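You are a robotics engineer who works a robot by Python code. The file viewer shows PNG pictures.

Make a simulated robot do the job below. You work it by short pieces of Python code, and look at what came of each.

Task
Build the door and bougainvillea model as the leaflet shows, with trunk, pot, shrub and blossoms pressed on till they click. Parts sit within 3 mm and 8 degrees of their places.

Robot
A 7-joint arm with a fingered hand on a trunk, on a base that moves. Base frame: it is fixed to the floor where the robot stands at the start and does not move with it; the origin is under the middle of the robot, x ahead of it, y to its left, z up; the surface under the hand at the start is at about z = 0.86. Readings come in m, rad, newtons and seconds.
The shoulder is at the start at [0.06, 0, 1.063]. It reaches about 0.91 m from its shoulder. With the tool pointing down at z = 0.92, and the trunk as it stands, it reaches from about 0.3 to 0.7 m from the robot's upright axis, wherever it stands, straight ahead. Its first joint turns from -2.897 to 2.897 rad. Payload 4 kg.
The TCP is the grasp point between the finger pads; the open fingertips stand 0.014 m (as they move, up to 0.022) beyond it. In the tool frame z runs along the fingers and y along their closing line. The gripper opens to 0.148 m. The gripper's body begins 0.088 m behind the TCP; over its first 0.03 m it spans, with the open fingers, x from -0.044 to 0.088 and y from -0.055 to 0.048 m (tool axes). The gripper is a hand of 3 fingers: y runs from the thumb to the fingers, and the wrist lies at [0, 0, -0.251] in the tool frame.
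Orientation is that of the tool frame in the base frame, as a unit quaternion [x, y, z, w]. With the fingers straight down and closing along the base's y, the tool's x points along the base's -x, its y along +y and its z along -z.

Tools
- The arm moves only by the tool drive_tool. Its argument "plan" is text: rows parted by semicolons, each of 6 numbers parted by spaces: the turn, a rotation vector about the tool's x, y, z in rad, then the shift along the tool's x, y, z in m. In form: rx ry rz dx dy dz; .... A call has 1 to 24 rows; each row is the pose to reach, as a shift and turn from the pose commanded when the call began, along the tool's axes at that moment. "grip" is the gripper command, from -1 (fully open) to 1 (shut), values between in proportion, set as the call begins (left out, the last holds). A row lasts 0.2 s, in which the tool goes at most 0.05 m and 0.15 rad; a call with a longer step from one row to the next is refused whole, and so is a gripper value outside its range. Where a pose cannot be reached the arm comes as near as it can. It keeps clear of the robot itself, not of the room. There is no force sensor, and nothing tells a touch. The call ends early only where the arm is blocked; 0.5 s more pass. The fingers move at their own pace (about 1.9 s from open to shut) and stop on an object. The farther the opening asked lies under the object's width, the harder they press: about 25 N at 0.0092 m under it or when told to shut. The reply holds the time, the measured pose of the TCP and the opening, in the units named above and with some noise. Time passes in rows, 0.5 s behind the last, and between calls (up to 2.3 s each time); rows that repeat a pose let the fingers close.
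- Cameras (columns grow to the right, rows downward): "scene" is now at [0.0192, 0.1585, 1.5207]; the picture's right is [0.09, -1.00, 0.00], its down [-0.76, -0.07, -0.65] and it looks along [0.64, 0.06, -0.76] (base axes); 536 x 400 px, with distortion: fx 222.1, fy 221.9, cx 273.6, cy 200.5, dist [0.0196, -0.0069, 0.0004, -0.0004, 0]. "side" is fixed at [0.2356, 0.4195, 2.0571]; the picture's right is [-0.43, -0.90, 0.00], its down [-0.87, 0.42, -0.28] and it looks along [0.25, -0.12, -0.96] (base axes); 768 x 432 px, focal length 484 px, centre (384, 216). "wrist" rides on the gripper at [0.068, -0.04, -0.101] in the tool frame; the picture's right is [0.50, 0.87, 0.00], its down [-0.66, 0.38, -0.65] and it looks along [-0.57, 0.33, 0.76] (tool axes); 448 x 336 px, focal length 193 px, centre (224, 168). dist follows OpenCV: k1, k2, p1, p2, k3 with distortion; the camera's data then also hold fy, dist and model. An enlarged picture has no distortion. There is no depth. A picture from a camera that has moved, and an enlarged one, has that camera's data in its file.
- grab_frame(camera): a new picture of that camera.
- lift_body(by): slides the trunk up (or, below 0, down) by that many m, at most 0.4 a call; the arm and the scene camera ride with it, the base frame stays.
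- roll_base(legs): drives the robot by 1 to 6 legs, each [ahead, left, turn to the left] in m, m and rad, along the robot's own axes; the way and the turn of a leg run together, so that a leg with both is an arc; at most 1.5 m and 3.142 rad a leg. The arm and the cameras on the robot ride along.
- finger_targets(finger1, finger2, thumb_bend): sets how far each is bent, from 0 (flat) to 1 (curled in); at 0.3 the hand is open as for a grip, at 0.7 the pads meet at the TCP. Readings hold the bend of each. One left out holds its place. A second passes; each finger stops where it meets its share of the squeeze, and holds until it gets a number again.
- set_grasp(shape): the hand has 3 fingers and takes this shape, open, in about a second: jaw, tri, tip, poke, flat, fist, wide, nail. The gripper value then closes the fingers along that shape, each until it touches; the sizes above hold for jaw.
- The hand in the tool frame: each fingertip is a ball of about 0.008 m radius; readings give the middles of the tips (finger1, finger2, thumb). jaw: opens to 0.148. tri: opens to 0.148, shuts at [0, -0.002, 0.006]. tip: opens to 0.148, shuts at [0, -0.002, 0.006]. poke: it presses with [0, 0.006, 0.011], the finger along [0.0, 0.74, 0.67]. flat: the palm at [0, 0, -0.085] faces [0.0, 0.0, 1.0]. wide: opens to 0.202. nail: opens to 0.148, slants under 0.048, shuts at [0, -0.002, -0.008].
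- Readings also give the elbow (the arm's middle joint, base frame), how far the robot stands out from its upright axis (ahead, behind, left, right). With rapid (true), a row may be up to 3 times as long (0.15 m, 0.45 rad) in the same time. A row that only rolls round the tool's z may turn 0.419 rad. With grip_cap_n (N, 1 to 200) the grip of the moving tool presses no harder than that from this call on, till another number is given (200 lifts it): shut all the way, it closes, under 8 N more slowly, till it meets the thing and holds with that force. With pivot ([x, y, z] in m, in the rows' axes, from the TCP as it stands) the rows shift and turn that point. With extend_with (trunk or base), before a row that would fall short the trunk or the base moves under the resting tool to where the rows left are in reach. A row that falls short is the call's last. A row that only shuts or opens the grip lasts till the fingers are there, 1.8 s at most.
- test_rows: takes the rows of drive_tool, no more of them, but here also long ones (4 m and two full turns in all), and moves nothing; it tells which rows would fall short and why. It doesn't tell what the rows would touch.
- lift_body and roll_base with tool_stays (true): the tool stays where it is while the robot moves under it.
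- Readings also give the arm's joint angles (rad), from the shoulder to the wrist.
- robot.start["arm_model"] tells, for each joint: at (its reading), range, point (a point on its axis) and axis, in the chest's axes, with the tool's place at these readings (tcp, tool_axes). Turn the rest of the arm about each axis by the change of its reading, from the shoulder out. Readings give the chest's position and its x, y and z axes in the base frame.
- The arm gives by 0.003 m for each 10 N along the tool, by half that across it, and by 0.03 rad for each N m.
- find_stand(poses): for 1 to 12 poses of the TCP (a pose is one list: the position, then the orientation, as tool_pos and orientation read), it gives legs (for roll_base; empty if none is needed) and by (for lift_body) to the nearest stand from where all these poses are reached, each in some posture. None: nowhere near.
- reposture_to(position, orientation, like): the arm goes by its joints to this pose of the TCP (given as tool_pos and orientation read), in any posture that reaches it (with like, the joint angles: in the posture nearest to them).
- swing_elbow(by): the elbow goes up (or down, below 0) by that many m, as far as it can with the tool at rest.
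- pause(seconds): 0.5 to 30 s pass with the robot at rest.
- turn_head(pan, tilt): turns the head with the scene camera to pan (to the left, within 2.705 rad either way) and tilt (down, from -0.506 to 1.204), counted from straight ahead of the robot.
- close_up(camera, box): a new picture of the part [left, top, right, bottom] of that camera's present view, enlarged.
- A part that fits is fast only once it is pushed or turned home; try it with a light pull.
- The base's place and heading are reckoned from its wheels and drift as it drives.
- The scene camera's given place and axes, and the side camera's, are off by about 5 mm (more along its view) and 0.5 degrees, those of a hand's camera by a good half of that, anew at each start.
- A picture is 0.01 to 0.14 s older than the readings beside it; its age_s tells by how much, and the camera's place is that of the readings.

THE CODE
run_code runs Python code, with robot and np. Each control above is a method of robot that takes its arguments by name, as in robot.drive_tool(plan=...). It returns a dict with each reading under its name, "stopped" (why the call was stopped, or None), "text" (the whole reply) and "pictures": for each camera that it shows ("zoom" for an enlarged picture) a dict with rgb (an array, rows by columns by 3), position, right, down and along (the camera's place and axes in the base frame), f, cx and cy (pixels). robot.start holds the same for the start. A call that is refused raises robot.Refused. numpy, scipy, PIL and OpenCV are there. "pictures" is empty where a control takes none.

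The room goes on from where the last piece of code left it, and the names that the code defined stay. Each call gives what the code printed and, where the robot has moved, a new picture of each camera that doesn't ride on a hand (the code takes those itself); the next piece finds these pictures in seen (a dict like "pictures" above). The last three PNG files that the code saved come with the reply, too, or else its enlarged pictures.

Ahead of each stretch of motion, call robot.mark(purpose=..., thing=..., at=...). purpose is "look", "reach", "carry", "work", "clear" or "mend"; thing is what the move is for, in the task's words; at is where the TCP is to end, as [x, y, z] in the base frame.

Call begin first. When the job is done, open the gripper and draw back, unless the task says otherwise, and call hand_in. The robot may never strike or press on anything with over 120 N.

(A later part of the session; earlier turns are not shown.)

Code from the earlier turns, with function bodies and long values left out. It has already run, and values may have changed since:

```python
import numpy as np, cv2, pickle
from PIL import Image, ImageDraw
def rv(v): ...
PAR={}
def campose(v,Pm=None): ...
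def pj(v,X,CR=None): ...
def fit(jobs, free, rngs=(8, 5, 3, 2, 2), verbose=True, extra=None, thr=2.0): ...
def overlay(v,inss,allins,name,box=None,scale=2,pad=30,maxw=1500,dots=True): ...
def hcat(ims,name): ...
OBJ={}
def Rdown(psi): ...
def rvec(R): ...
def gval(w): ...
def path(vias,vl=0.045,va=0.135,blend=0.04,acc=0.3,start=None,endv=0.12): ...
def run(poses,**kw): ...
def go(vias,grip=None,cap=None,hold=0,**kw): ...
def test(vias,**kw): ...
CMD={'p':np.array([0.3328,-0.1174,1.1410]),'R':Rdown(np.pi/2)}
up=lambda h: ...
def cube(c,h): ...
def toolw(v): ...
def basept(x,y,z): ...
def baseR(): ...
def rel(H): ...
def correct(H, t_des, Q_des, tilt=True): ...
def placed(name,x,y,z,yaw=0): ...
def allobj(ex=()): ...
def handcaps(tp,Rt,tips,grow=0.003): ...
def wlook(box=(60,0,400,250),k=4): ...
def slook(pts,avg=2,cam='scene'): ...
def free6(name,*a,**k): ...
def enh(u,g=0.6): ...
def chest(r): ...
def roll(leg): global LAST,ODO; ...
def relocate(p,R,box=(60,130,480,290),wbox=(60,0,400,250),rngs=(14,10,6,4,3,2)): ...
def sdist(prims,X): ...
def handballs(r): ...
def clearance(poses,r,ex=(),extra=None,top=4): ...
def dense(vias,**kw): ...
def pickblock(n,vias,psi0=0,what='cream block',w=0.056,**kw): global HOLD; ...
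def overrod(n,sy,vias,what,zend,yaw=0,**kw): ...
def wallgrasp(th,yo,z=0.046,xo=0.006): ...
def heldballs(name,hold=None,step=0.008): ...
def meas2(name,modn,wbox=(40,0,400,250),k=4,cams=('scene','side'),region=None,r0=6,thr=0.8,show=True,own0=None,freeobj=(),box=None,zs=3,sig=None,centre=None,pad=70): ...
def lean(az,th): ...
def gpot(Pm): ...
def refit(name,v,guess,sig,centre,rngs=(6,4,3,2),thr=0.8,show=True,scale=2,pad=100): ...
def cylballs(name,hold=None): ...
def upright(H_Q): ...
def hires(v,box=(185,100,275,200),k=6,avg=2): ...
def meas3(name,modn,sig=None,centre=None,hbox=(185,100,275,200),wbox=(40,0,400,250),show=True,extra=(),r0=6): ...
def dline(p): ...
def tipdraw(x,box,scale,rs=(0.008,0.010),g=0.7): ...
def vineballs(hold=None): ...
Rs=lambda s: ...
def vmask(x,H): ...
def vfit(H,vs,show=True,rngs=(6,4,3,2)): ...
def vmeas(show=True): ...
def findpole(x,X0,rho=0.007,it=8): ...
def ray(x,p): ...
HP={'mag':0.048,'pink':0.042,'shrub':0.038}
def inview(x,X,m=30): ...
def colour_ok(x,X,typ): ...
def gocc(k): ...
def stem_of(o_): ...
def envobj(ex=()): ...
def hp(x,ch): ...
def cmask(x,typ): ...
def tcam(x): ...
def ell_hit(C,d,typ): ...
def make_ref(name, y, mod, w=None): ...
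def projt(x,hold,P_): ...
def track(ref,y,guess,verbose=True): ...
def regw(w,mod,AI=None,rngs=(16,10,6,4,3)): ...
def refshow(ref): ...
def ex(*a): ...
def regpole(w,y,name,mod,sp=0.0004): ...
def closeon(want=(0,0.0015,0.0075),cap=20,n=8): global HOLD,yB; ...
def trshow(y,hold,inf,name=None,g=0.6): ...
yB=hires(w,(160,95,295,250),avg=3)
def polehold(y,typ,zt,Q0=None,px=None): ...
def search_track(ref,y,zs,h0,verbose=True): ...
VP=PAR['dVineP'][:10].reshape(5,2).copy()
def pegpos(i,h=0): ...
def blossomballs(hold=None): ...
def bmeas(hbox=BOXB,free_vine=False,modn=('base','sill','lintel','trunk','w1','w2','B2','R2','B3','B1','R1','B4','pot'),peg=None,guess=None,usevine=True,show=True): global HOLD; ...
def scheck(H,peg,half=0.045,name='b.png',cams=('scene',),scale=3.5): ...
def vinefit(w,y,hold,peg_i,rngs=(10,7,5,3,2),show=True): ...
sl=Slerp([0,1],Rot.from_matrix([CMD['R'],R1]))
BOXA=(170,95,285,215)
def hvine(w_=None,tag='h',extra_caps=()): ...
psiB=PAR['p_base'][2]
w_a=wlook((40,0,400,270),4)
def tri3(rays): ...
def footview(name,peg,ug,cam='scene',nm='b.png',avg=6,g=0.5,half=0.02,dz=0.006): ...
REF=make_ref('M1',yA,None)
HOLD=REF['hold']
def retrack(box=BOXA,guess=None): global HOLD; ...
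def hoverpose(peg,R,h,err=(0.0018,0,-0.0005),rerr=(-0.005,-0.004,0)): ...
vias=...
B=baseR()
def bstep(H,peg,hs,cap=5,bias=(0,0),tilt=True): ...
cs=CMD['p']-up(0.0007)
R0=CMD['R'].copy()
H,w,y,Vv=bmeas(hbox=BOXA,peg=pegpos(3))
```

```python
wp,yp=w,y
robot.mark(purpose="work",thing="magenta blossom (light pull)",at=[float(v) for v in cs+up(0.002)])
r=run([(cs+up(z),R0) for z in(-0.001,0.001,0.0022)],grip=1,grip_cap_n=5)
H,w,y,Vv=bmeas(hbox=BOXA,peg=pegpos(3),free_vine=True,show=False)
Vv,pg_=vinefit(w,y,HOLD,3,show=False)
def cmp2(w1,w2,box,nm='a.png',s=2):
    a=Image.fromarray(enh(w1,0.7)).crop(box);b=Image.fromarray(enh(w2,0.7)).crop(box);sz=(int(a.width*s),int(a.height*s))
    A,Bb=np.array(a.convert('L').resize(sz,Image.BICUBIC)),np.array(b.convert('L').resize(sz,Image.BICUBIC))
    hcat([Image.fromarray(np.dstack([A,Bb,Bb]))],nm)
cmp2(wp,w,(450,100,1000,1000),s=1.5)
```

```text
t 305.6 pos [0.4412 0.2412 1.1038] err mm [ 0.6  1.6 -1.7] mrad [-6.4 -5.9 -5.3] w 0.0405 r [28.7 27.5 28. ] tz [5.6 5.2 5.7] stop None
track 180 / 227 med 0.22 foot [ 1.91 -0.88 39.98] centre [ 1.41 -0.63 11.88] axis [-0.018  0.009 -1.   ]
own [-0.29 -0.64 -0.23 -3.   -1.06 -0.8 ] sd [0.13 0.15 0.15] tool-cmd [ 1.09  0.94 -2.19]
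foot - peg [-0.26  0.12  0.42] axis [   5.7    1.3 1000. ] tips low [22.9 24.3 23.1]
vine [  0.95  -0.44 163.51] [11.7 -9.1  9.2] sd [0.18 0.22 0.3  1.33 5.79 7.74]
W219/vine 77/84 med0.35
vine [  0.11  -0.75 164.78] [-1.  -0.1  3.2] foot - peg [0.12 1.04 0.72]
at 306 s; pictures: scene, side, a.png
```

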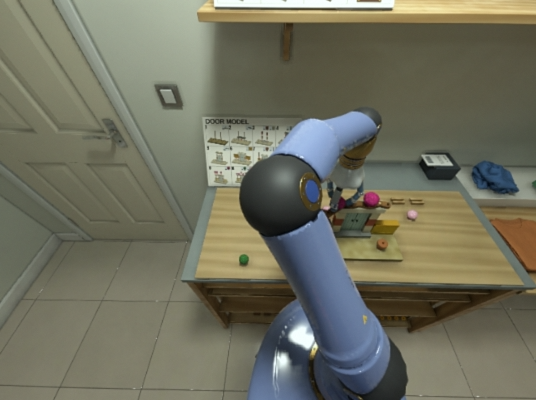

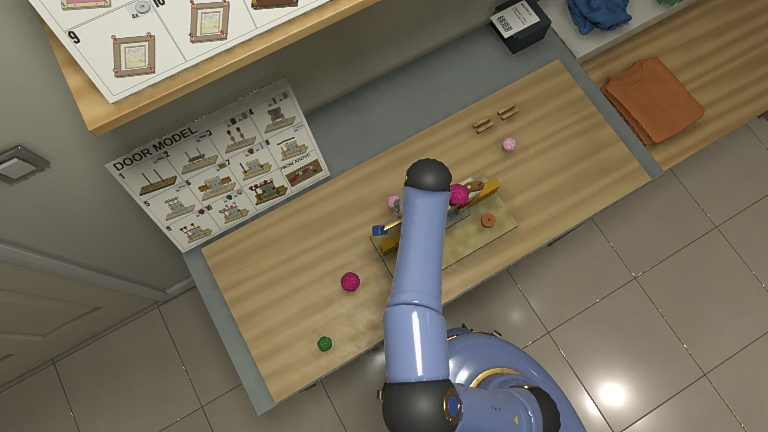

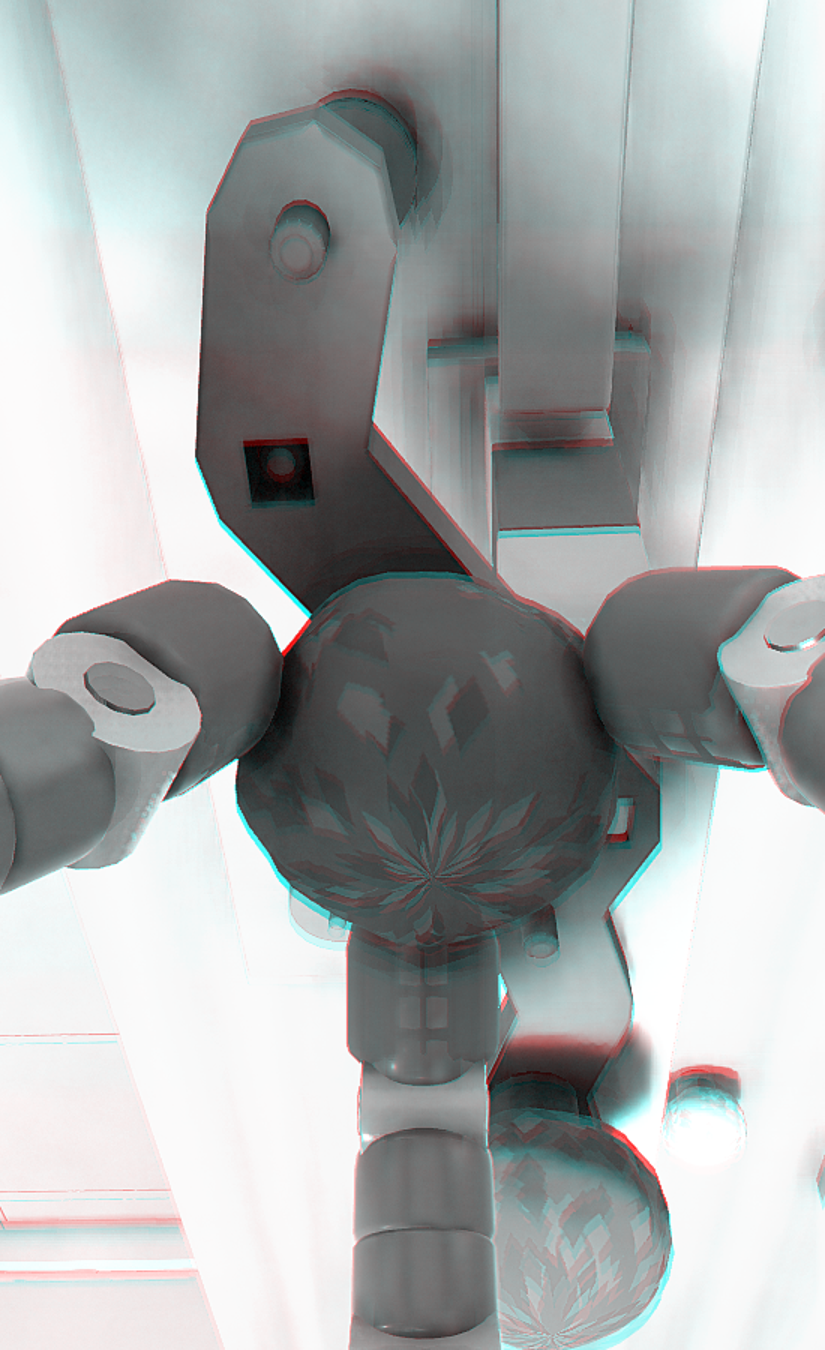

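```python
r=run([(cs+up(z),R0) for z in(0.0032,0.0042)],grip=1,grip_cap_n=5)
H,w,y,Vv=bmeas(hbox=BOXA,peg=pegpos(3),free_vine=True,show=False)
Vv,pg_=vinefit(w,y,HOLD,3,show=False)
cmp2(wp,w,(450,100,1000,1000),s=1.5)
def hvine2(w_,ctr=(-0.015,0.05,0.15),half=(0.04,0.09,0.05),names=('lintel','B2','R2','B4','B1','R1','B3','w2','d1','d2')):
    u_=slook(cube(basept(*ctr),half),cam='scene',avg=4)
    a,b=toolw(w_);caps=handcaps(a,b,w_['tips'],0.004)[0]
    r_,rz,zc=PAR['d_'+REF['typ']];cc=a+b@(HOLD[0]+HOLD[1]@up(zc));u_['caps']=caps+[(cc,cc+up(1e-4),r_+0.002)]
    AI=allobj([REF['name'],'vine','vinesolid'])
    fit([(u_,[OBJ[n] for n in names],AI+[OBJ['vinesolid']])],[u_['own']],rngs=(8,5,3,2),thr=0.6,verbose=False)
    overlay(dict(u_,rgb=enh(u_,0.7)),[OBJ[n] for n in names+('vine',)],AI+[OBJ['vine']],'b.png',scale=3,maxw=1800);return u_
u_=hvine2(w)
```

```text
t 306.2 pos [0.4411 0.2408 1.106 ] err mm [ 0.6  1.2 -1.5] mrad [-8.1 -6.9 -5.3] w 0.0402 r [28.7 27.5 28. ] tz [5.6 5.2 5.7] stop None
track 182 / 227 med 0.28 foot [ 2.01 -1.26 40.39] centre [ 1.4  -0.63 12.29] axis [-0.022  0.022 -1.   ]
own [ 0.46 -0.97  0.22 -2.54  0.38  0.97] sd [0.13 0.16 0.16] tool-cmd [ 1.34  0.69 -1.87]
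foot - peg [-0.27  0.07  2.32] axis [ 14.4  -7.4 999.9] tips low [25.2 26.7 25.4]
vine [  0.39  -0.7  165.24] [14.4 -8.9  6.2] sd [0.16 0.24 0.3  1.21 6.03 8.4 ]
W221/vine 68/80 med0.43
vine [  0.29  -0.85 165.28] [ 8.6 -0.4  6.4] foot - peg [0.21 1.27 1.28]
at 306 s; pictures: scene, side, a.png, b.png
```

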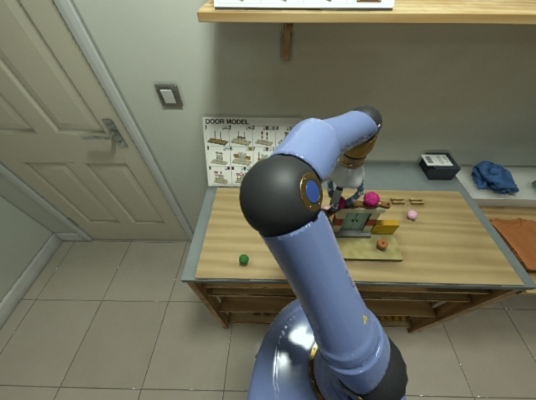

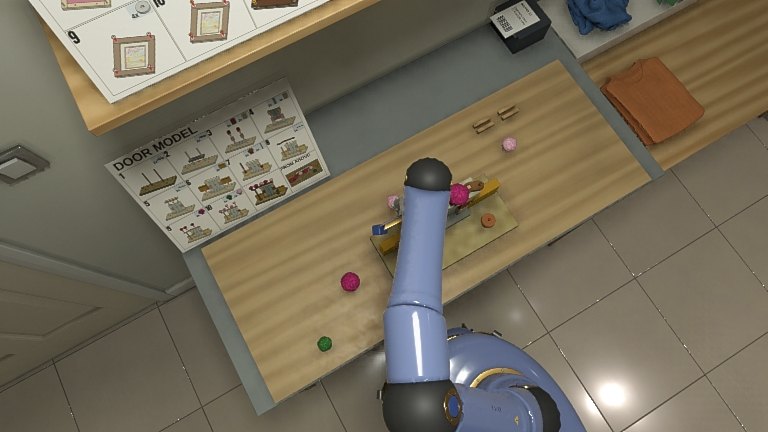

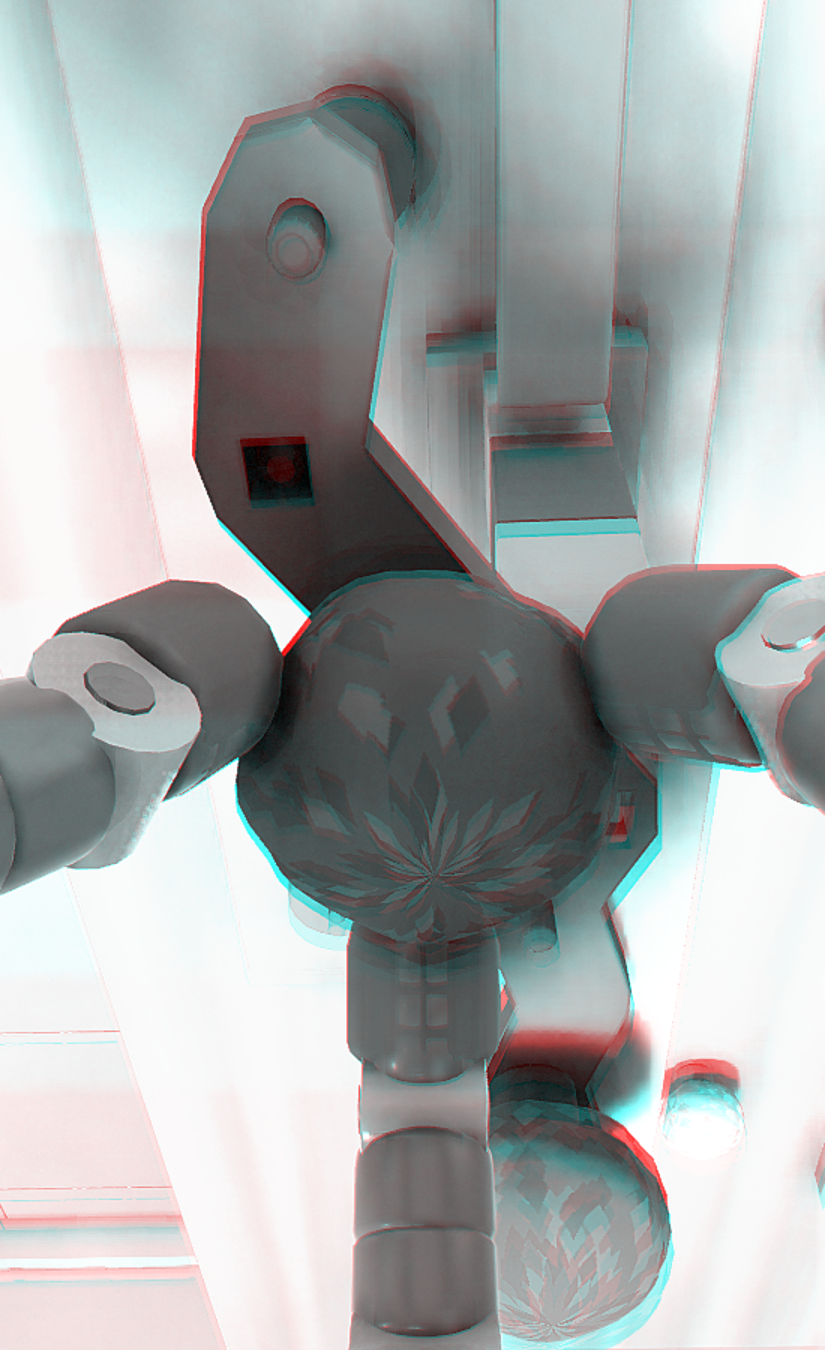

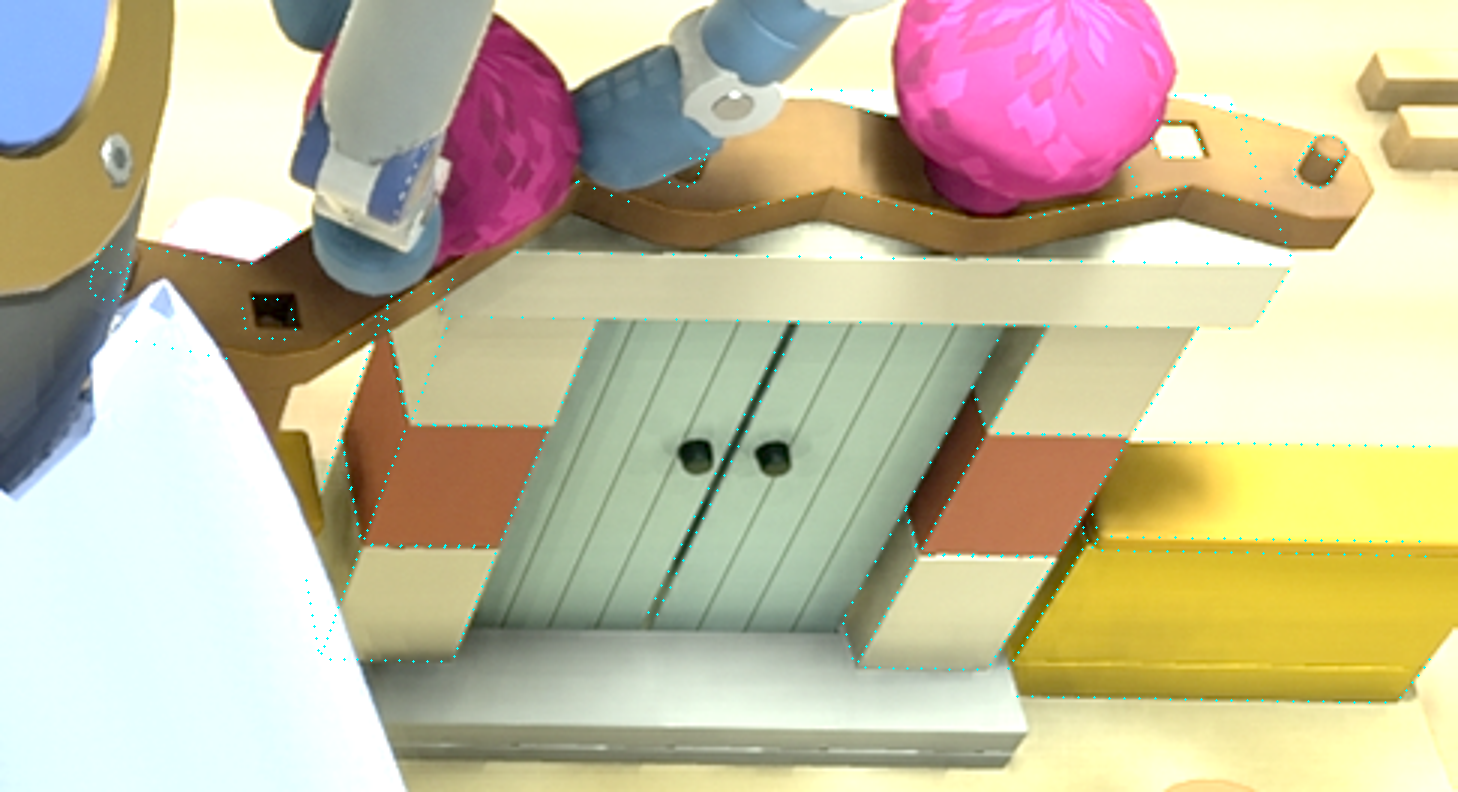

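```python
r=run([(cs+up(0.002),R0),(cs+up(0.0002),R0)],grip=1,grip_cap_n=5)
c0=cs+up(0.0002)
robot.mark(purpose="clear",thing="magenta blossom",at=[float(v) for v in c0+up(0.036)])
r=run([(c0,R0)]+path([(c0+up(0.036),R0)]),grip=gval(0.068),grip_cap_n=30)
placed('M1',VP[3][0]+0.0002,VP[3][1]+0.0001,0.175)
R2=Rdown(psiB+np.radians(-77))
tM=OBJ['M2']['pose'](PAR)[0]
gp=tM+up(0.0281+0.0107)+np.array([-0.002,0.0005,0.0015])
vias=[(np.array([0.436,0.32,1.14]),sl(R0,R2,0.45) if callable(sl) else R2),(gp+np.array([0,-0.004,0.16]),R2),(gp+up(0.06),R2),(gp,R2)]
clearance(dense(vias),0.042,ex=('vinesolid',));test(vias)
print(r['joint angles'])
w_a=wlook((40,0,400,270),4);Image.fromarray(enh(w_a,0.7)).save('a.png')
```

```text
t 306.9 pos [0.4417 0.2413 1.104 ] err mm [1.1 1.7 0.5] mrad [-8.1 -6.9 -5.3] w 0.0402 r [28.7 27.1 28. ] tz [5.6 5.7 5.7] stop None
t 309.0 pos [0.4401 0.242  1.1383] err mm [-0.5  2.5 -1.2] mrad [-8.1 -6.9 -5.3] w 0.067 r [42.5 42.5 41.3] tz [6.4 5.2 5.5] stop None
Traceback (most recent call last):
  File "code190", line 9, in <module>
    vias=[(np.array([0.436,0.32,1.14]),sl(R0,R2,0.45) if callable(sl) else R2),(gp+np.array([0,-0.004,0.16]),R2),(gp+up(0.06),R2),(gp,R2)]
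                                       ~~^^^^^^^^^^^^
TypeError: __call__() takes exactly 2 positional arguments (4 given)
at 309 s; pictures: scene, side
```

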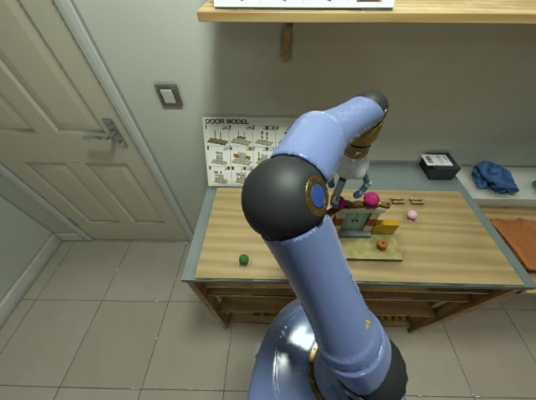

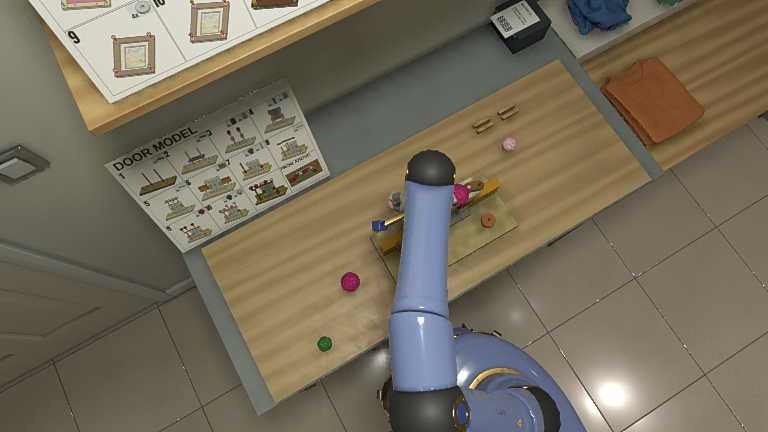

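```python
def mid(Ra,Rb,f): return rv(rvec(Rb@Ra.T)*f)@Ra
vias=[(np.array([0.436,0.33,1.142]),mid(R0,R2,0.4)),(gp+np.array([0,-0.004,0.16]),R2),(gp+up(0.06),R2),(gp,R2)]
clearance(dense(vias),0.042,ex=('vinesolid',));test(vias)
print(r['joint angles'])
w_a=wlook((40,0,400,270),4)
fit([(w_a,[OBJ[n] for n in('base','sill','lintel','w1','B2','R2','B3','trunk','vine')],allobj())],[w_a['own']],rngs=(8,5,3,2))
X=pegpos(3)+up(HP['mag']);p,sc,s=findpole(w_a,X);C,d=ray(w_a,p);e=(X-C)-((X-C)@d)*d;print('M1 pole off',np.round(-e*1e3,2),sc,d)
overlay(dict(w_a,rgb=enh(w_a,0.7)),[OBJ[n] for n in('base','sill','lintel','w1','B2','R2','B3','trunk','vine')],allobj(),'a.png',scale=1)
```

```text
clearance mm: [(5.6, 'M2', 44), (14.4, 'M1', 4), (37.5, 'vine', 15), (47.2, 'M3', 0)]
every row is in reach
fingertips at the last pose, as now bent (base frame): [[0.476, 0.405, 0.899], [0.405, 0.383, 0.898], [0.422, 0.454, 0.898]]
[-1.121, 0.614, -1.543, 1.801, 0.609, 1.36, -0.068]
W224/base 53/70 med0.67; W224/sill 37/40 med0.31; W224/lintel 50/57 med0.60; W224/w1 176/189 med0.44; W224/B2 44/50 med0.36; W224/R2 47/52 med0.64; W224/B3 16/20 med0.68; W224/trunk 18/18 med0.32; W224/vine 86/122 med0.63
M1 pole off [ 0.52  0.2  -0.12] 0.14586799293614383 [ 0.0251 -0.5587 -0.829 ]
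at 309 s; pictures: scene, side, a.png
```

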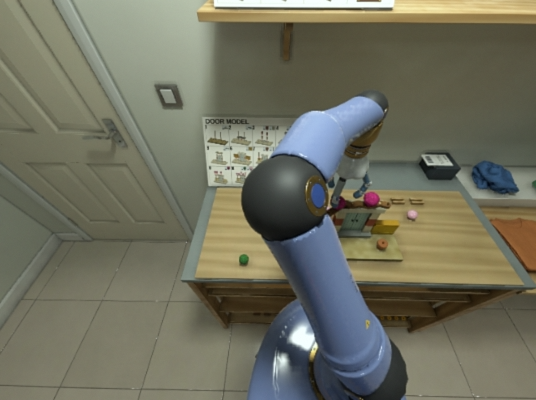

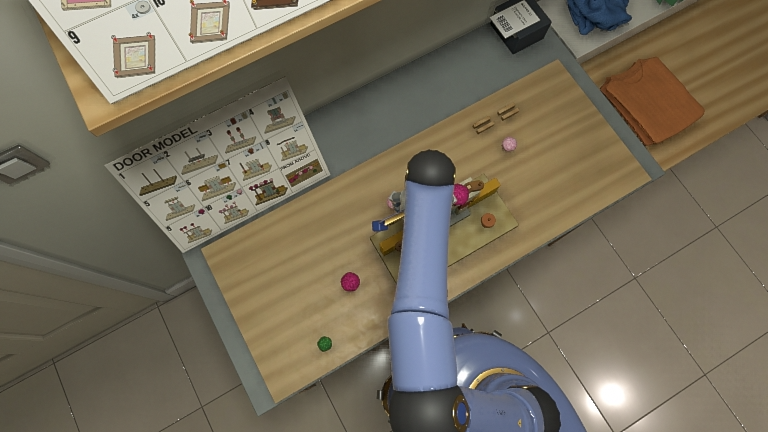

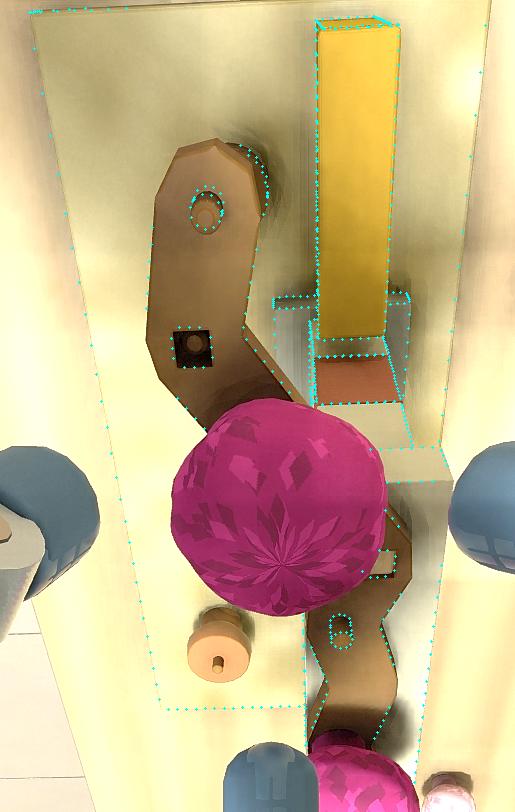

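```python
def pegzoom(w_,i,half=0.008,hs=((0,0.003),(0.0095,0.002),(0.008,0.003))):
    P=pegpos(i);c=pj(w_,np.array([P+up(0.005)]))[0];C,Rc=campose(w_);s=w_['f']/((P-C)@Rc[:,2])*half;bx=[int(c[0]-s),int(c[1]-s),int(c[0]+s),int(c[1]+s)];sc=700/(bx[2]-bx[0])
    im=Image.fromarray(enh(w_,0.7)).crop(bx).resize((700,int((bx[3]-bx[1])*sc)),Image.BICUBIC);d=ImageDraw.Draw(im);a=np.linspace(0,2*np.pi,24)
    for (h,rr),col in zip(hs,((0,255,255),(255,255,0),(0,255,0))):
        for x_,y_ in (pj(w_,P+np.c_[rr*np.cos(a),rr*np.sin(a),h+0*a])-bx[:2]+.5)*sc-.5: d.ellipse([x_-2,y_-2,x_+2,y_+2],fill=col)
    print('px/mm',700/(2*half*1e3));return im
c=pj(w_a,np.array([pegpos(4)]))[0]/4+[40,0];print(c)
yp5=hires(w_a,(int(c[0]-25),int(c[1]-20),int(c[0]+25),int(c[1]+25)),avg=4)
c=pj(w_a,np.array([pegpos(2)]))[0]/4+[40,0]
yp3=hires(w_a,(int(c[0]-25),int(c[1]-20),int(c[0]+25),int(c[1]+25)),avg=4)
hcat([pegzoom(yp5,4),pegzoom(yp3,2)],'a.png');print(VP)
```

```text
[207.6653  51.6184]
px/mm 43.75
px/mm 43.75
[[-0.008  -0.0781]
 [-0.0099 -0.0161]
 [-0.01    0.0361]
 [-0.026   0.0901]
 [-0.038   0.142 ]]
at 309 s; pictures: a.png
```

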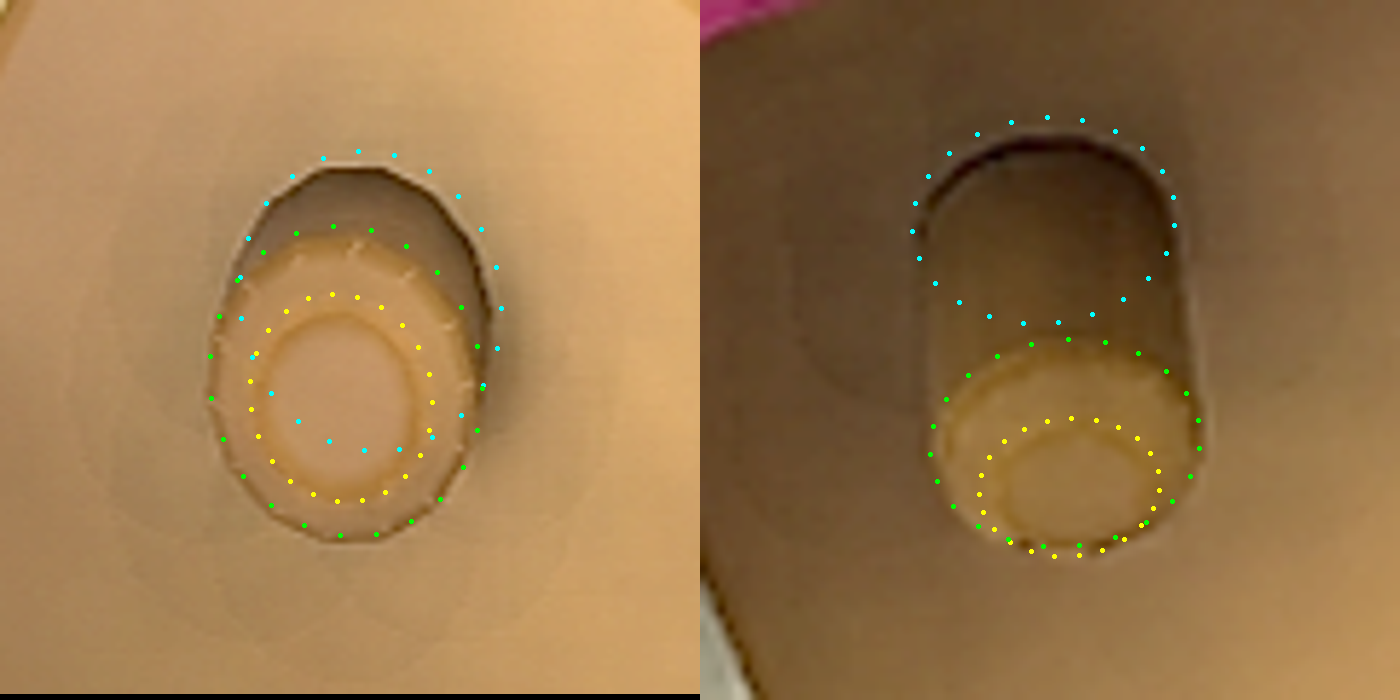

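```python
robot.mark(purpose="reach",thing="magenta blossom",at=[float(v) for v in gp])
r=go(vias)
w=wlook((40,0,400,260),k=4); yA=hires(w,BOXA,avg=3)
regpole(w,yA,'M2',envobj()); REF=make_ref('M2',yA,None); HOLD=REF['hold']
print(np.round(HOLD[0]*1e3,2),np.round((HOLD[0]+HOLD[1]@up(0.0281))*1e3,2),len(REF['P']))
hcat([overlay(dict(w,rgb=enh(w,0.7)),envobj(),allobj(),None,box=[0,0,1440,1040],scale=0.75,maxw=1200),Image.fromarray(enh(yA,0.7))],'a.png')
```

```text
t 312.1 pos [0.4308 0.4169 0.9045] err mm [ 3.4 -0.2 -2. ] mrad [-7.3 -5.2  0.4] w 0.067 r [42.5 42.5 41.3] tz [6.4 5.2 5.5] stop None
pole only [ 0.09 -1.02 -0.02  0.03 -0.    0.  ] prior [ 0.2  -0.44 -0.23]
W227/base 39/41 med0.37; W227/w1 3/4 med0.06; W227/trunk 22/25 med0.28
with edges [ 0.3  -1.31 -0.44  0.53  0.12  1.18] [0.2  0.3  0.3  1.46 1.39 1.26]
tool-cmd [ 3.31 -0.64 -1.98]
pole score 0.12 off [0.54 0.12 0.  ]
[-0.81 -0.86 38.31] [-0.7  -0.58 10.21] 236
at 312 s; pictures: scene, side, a.png
```

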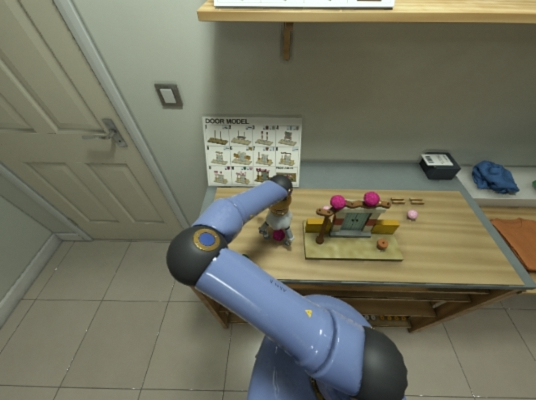

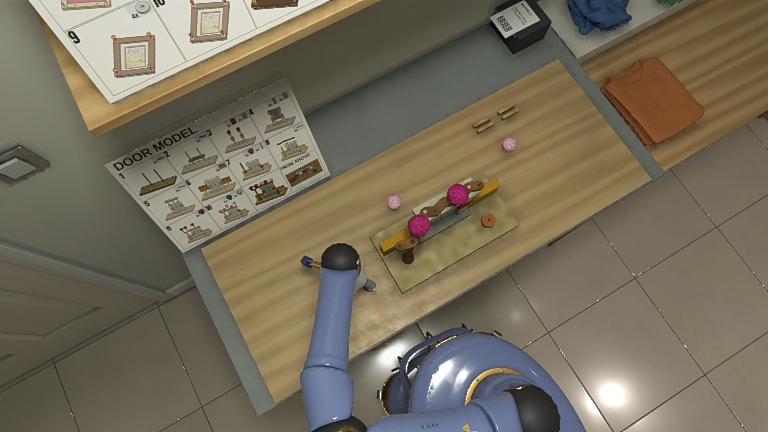

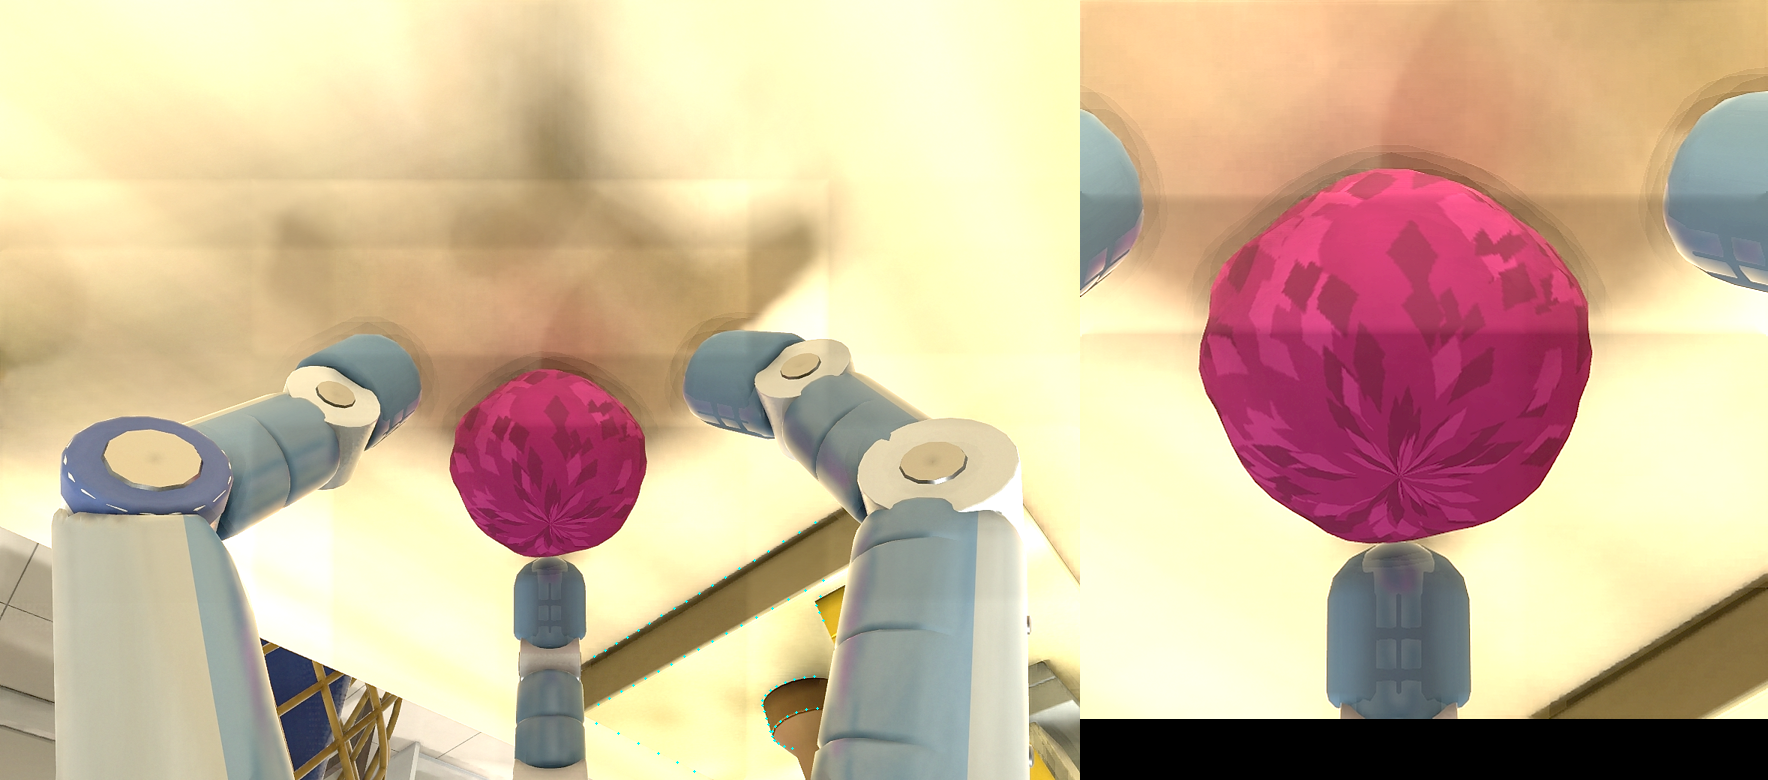

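```python
inf=closeon(want=(0.0,0.0003,0.0105),cap=5,n=6)
trshow(yB,HOLD,inf).save('a.png')
u_=slook(cube(basept(-0.02,0.02,0.12),(0.07,0.17,0.12)),avg=3)
fit([(u_,envobj(['vine']),allobj())],[u_['own']],rngs=(4,3,2),verbose=False)
v=footview('M1',pegpos(3),u_)
def tripole(name,X,ug,half=0.03):
    rays=[];ims=[]
    for cam in('scene','side'):
        q=slook(cube(X-up(0.015),half),cam=cam,avg=6)
        if cam=='scene': PAR[q['own']][:]=PAR[ug['own']]
        p,sc,s=findpole(q,X);C,d=ray(q,p);rays.append((C,d));e=(X-C)-((X-C)@d)*d;print(name,cam,'off',np.round(-e*1e3,2),'score',round(sc,2))
        im=Image.fromarray(q['rgb']).resize((q['rgb'].shape[1]*3,q['rgb'].shape[0]*3),Image.BICUBIC);dd=ImageDraw.Draw(im);x_,y_=(p+.5)*3-.5;dd.ellipse([x_-2,y_-2,x_+2,y_+2],fill=(0,255,255));ims.append(im)
    P=tri3(rays);print(name,'tri - expected',np.round((P-X)*1e3,2));return P,ims
P,ims=tripole('M1',pegpos(3)+up(HP['mag']),u_)
IM=[]
for n in('K1','K2'):
    P,ims=tripole(n,OBJ[n]['pose'](PAR)[0]+up(HP['pink']),u_);IM+=ims
hcat(IM,'c.png')
```

```text
t 313.7 pos [0.4298 0.4193 0.9047] err mm [ 3.3  1.6 -2.1] mrad [-7.3 -5.2  0.4] w 0.0409 r [28.2 28.4 28.5] tz [6.  6.1 5.9] stop None
track 204 / 236 med 0.16 foot [ 0.24 -0.67 38.11] centre [ 0.15 -0.76  9.99] axis [-0.003 -0.003 -1.   ]
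M1 scene off [ 0.04 -1.43  0.48] score 0.27
M1 side off [ 0.03 -1.01  0.2 ] score 0.16
M1 tri - expected [-0.09 -1.15  0.64]
K1 scene off [-4.64 -3.49 -2.9 ] score 0.31
K1 side off [0.24 0.09 0.05] score 0.22
K1 tri - expected [  3.88  -4.04 -13.41]
K2 scene off [ 3.75 -1.32  4.11] score 0.31
K2 side off [-0. -0.  0.] score 0.22
K2 tri - expected [-4.13  5.91 13.55]
at 314 s; pictures: scene, side, a.png, b.png
```

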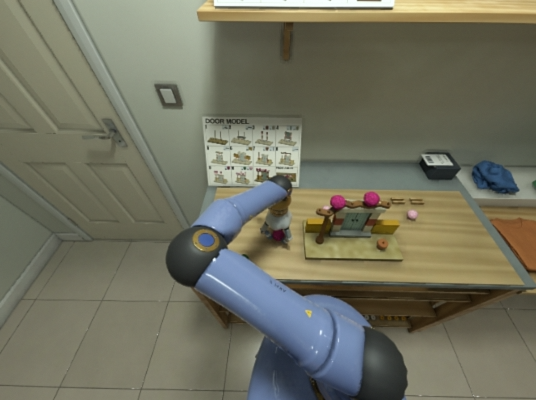

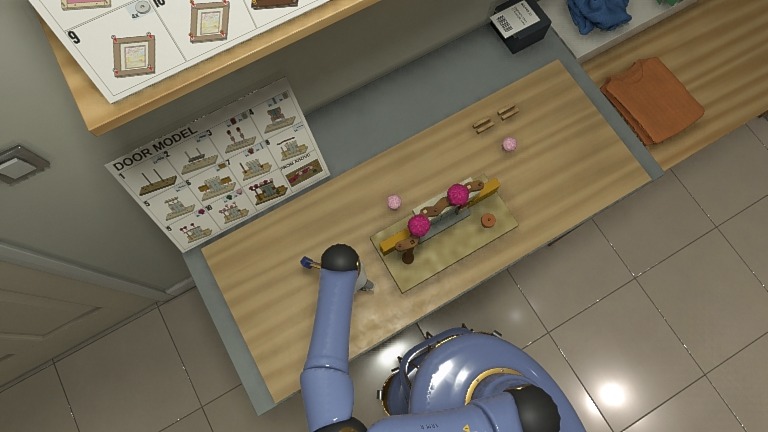

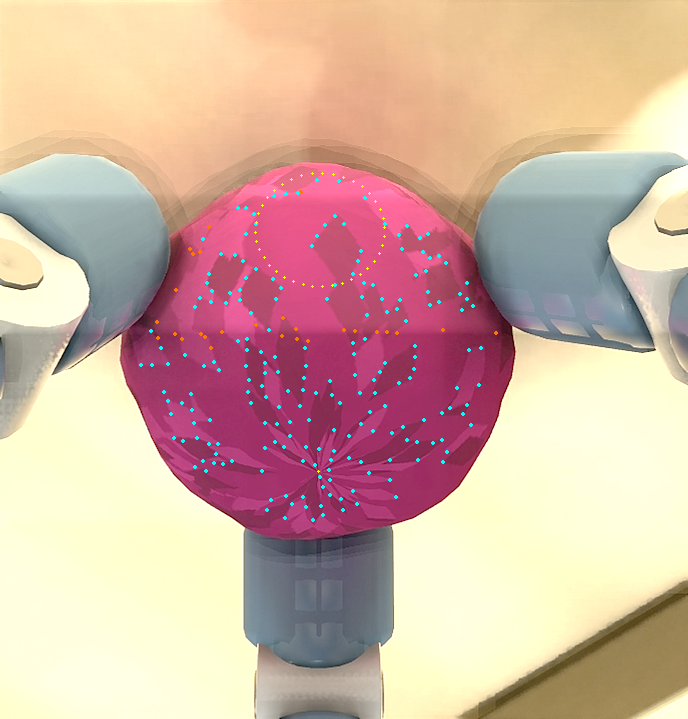

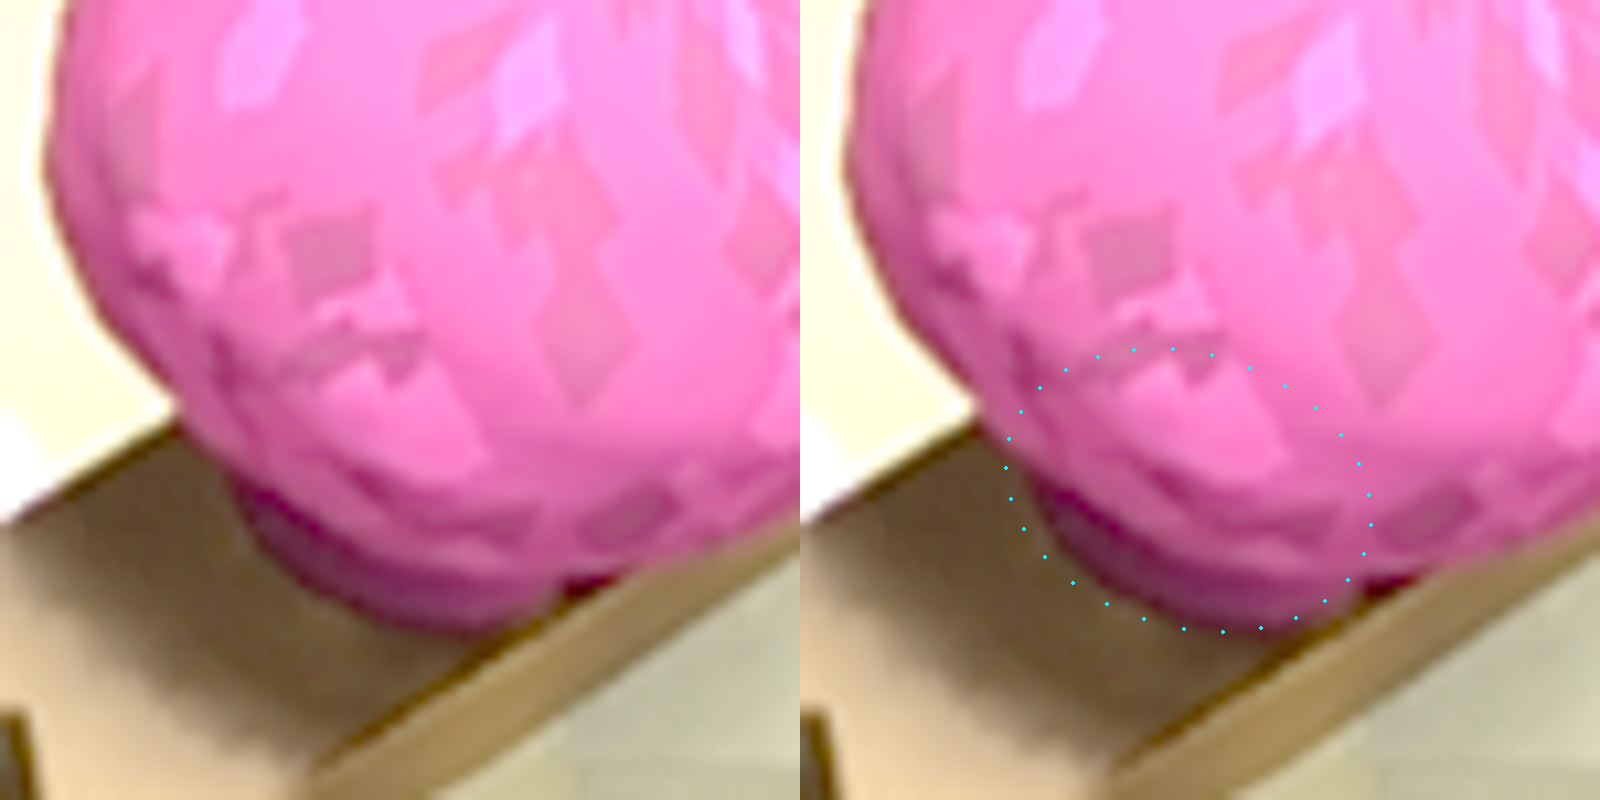

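```python
us=slook(cube(basept(-0.02,0.02,0.12),(0.07,0.17,0.12)),cam='side',avg=3)
Vv=free6('vine',*OBJ['vine']['pose'](PAR),tag='_chk1');AI=allobj(['vine','vinesolid'])+[Vv]
SD=fit([(u_,[Vv],AI),(us,[Vv],AI)],[Vv['key']],rngs=(5,4,3,2));print(*rel(Vv),np.round(SD[Vv['key']]*1e3,2))
for n in('lintel','trunk','B3','B4'):
    F=free6(n,*OBJ[n]['pose'](PAR),tag='_chk1');AI2=allobj([n])+[F]
    SD=fit([(u_,[F],AI2),(us,[F],AI2)],[F['key']],rngs=(4,3,2),verbose=False);print(n,*rel(F),'was',*rel(OBJ[n]))
overlay(dict(u_,rgb=enh(u_,0.8)),envobj(),allobj(),'b.png',scale=2.4,maxw=1800)
overlay(dict(us,rgb=enh(us,0.8)),envobj(),allobj(),'a.png',scale=2,maxw=1800)
```

```text
SC231/vine 168/182 med0.26; SI239/vine 163/173 med0.25
[  0.12  -0.61 164.86] [ 3.5 14.8  5. ] [0.09 0.07 0.16 0.62 1.88 5.98]
lintel [ -0.18  -0.08 145.12] [ 3.3 -6.   1.9] was [ -0.26  -0.12 145.01] [ 0.9 -3.2  1.6]
trunk [-44.19 115.09   0.77] [2.2 2.7 0. ] was [-43.97 114.92   0.3 ] [ 0.1 -0.   0. ]
B3 [  0.05  55.87 101.78] [-2.7 -0.3  3.7] was [ -0.13  56.   101.79] [ 1.8 -0.5  9.7]
B4 [ -0.1  -55.78 101.87] [-1.5 -5.5 -5.3] was [ -0.16 -55.9  102.18] [ 1.9 -0.6 -7.8]
at 314 s; pictures: b.png, a.png
```

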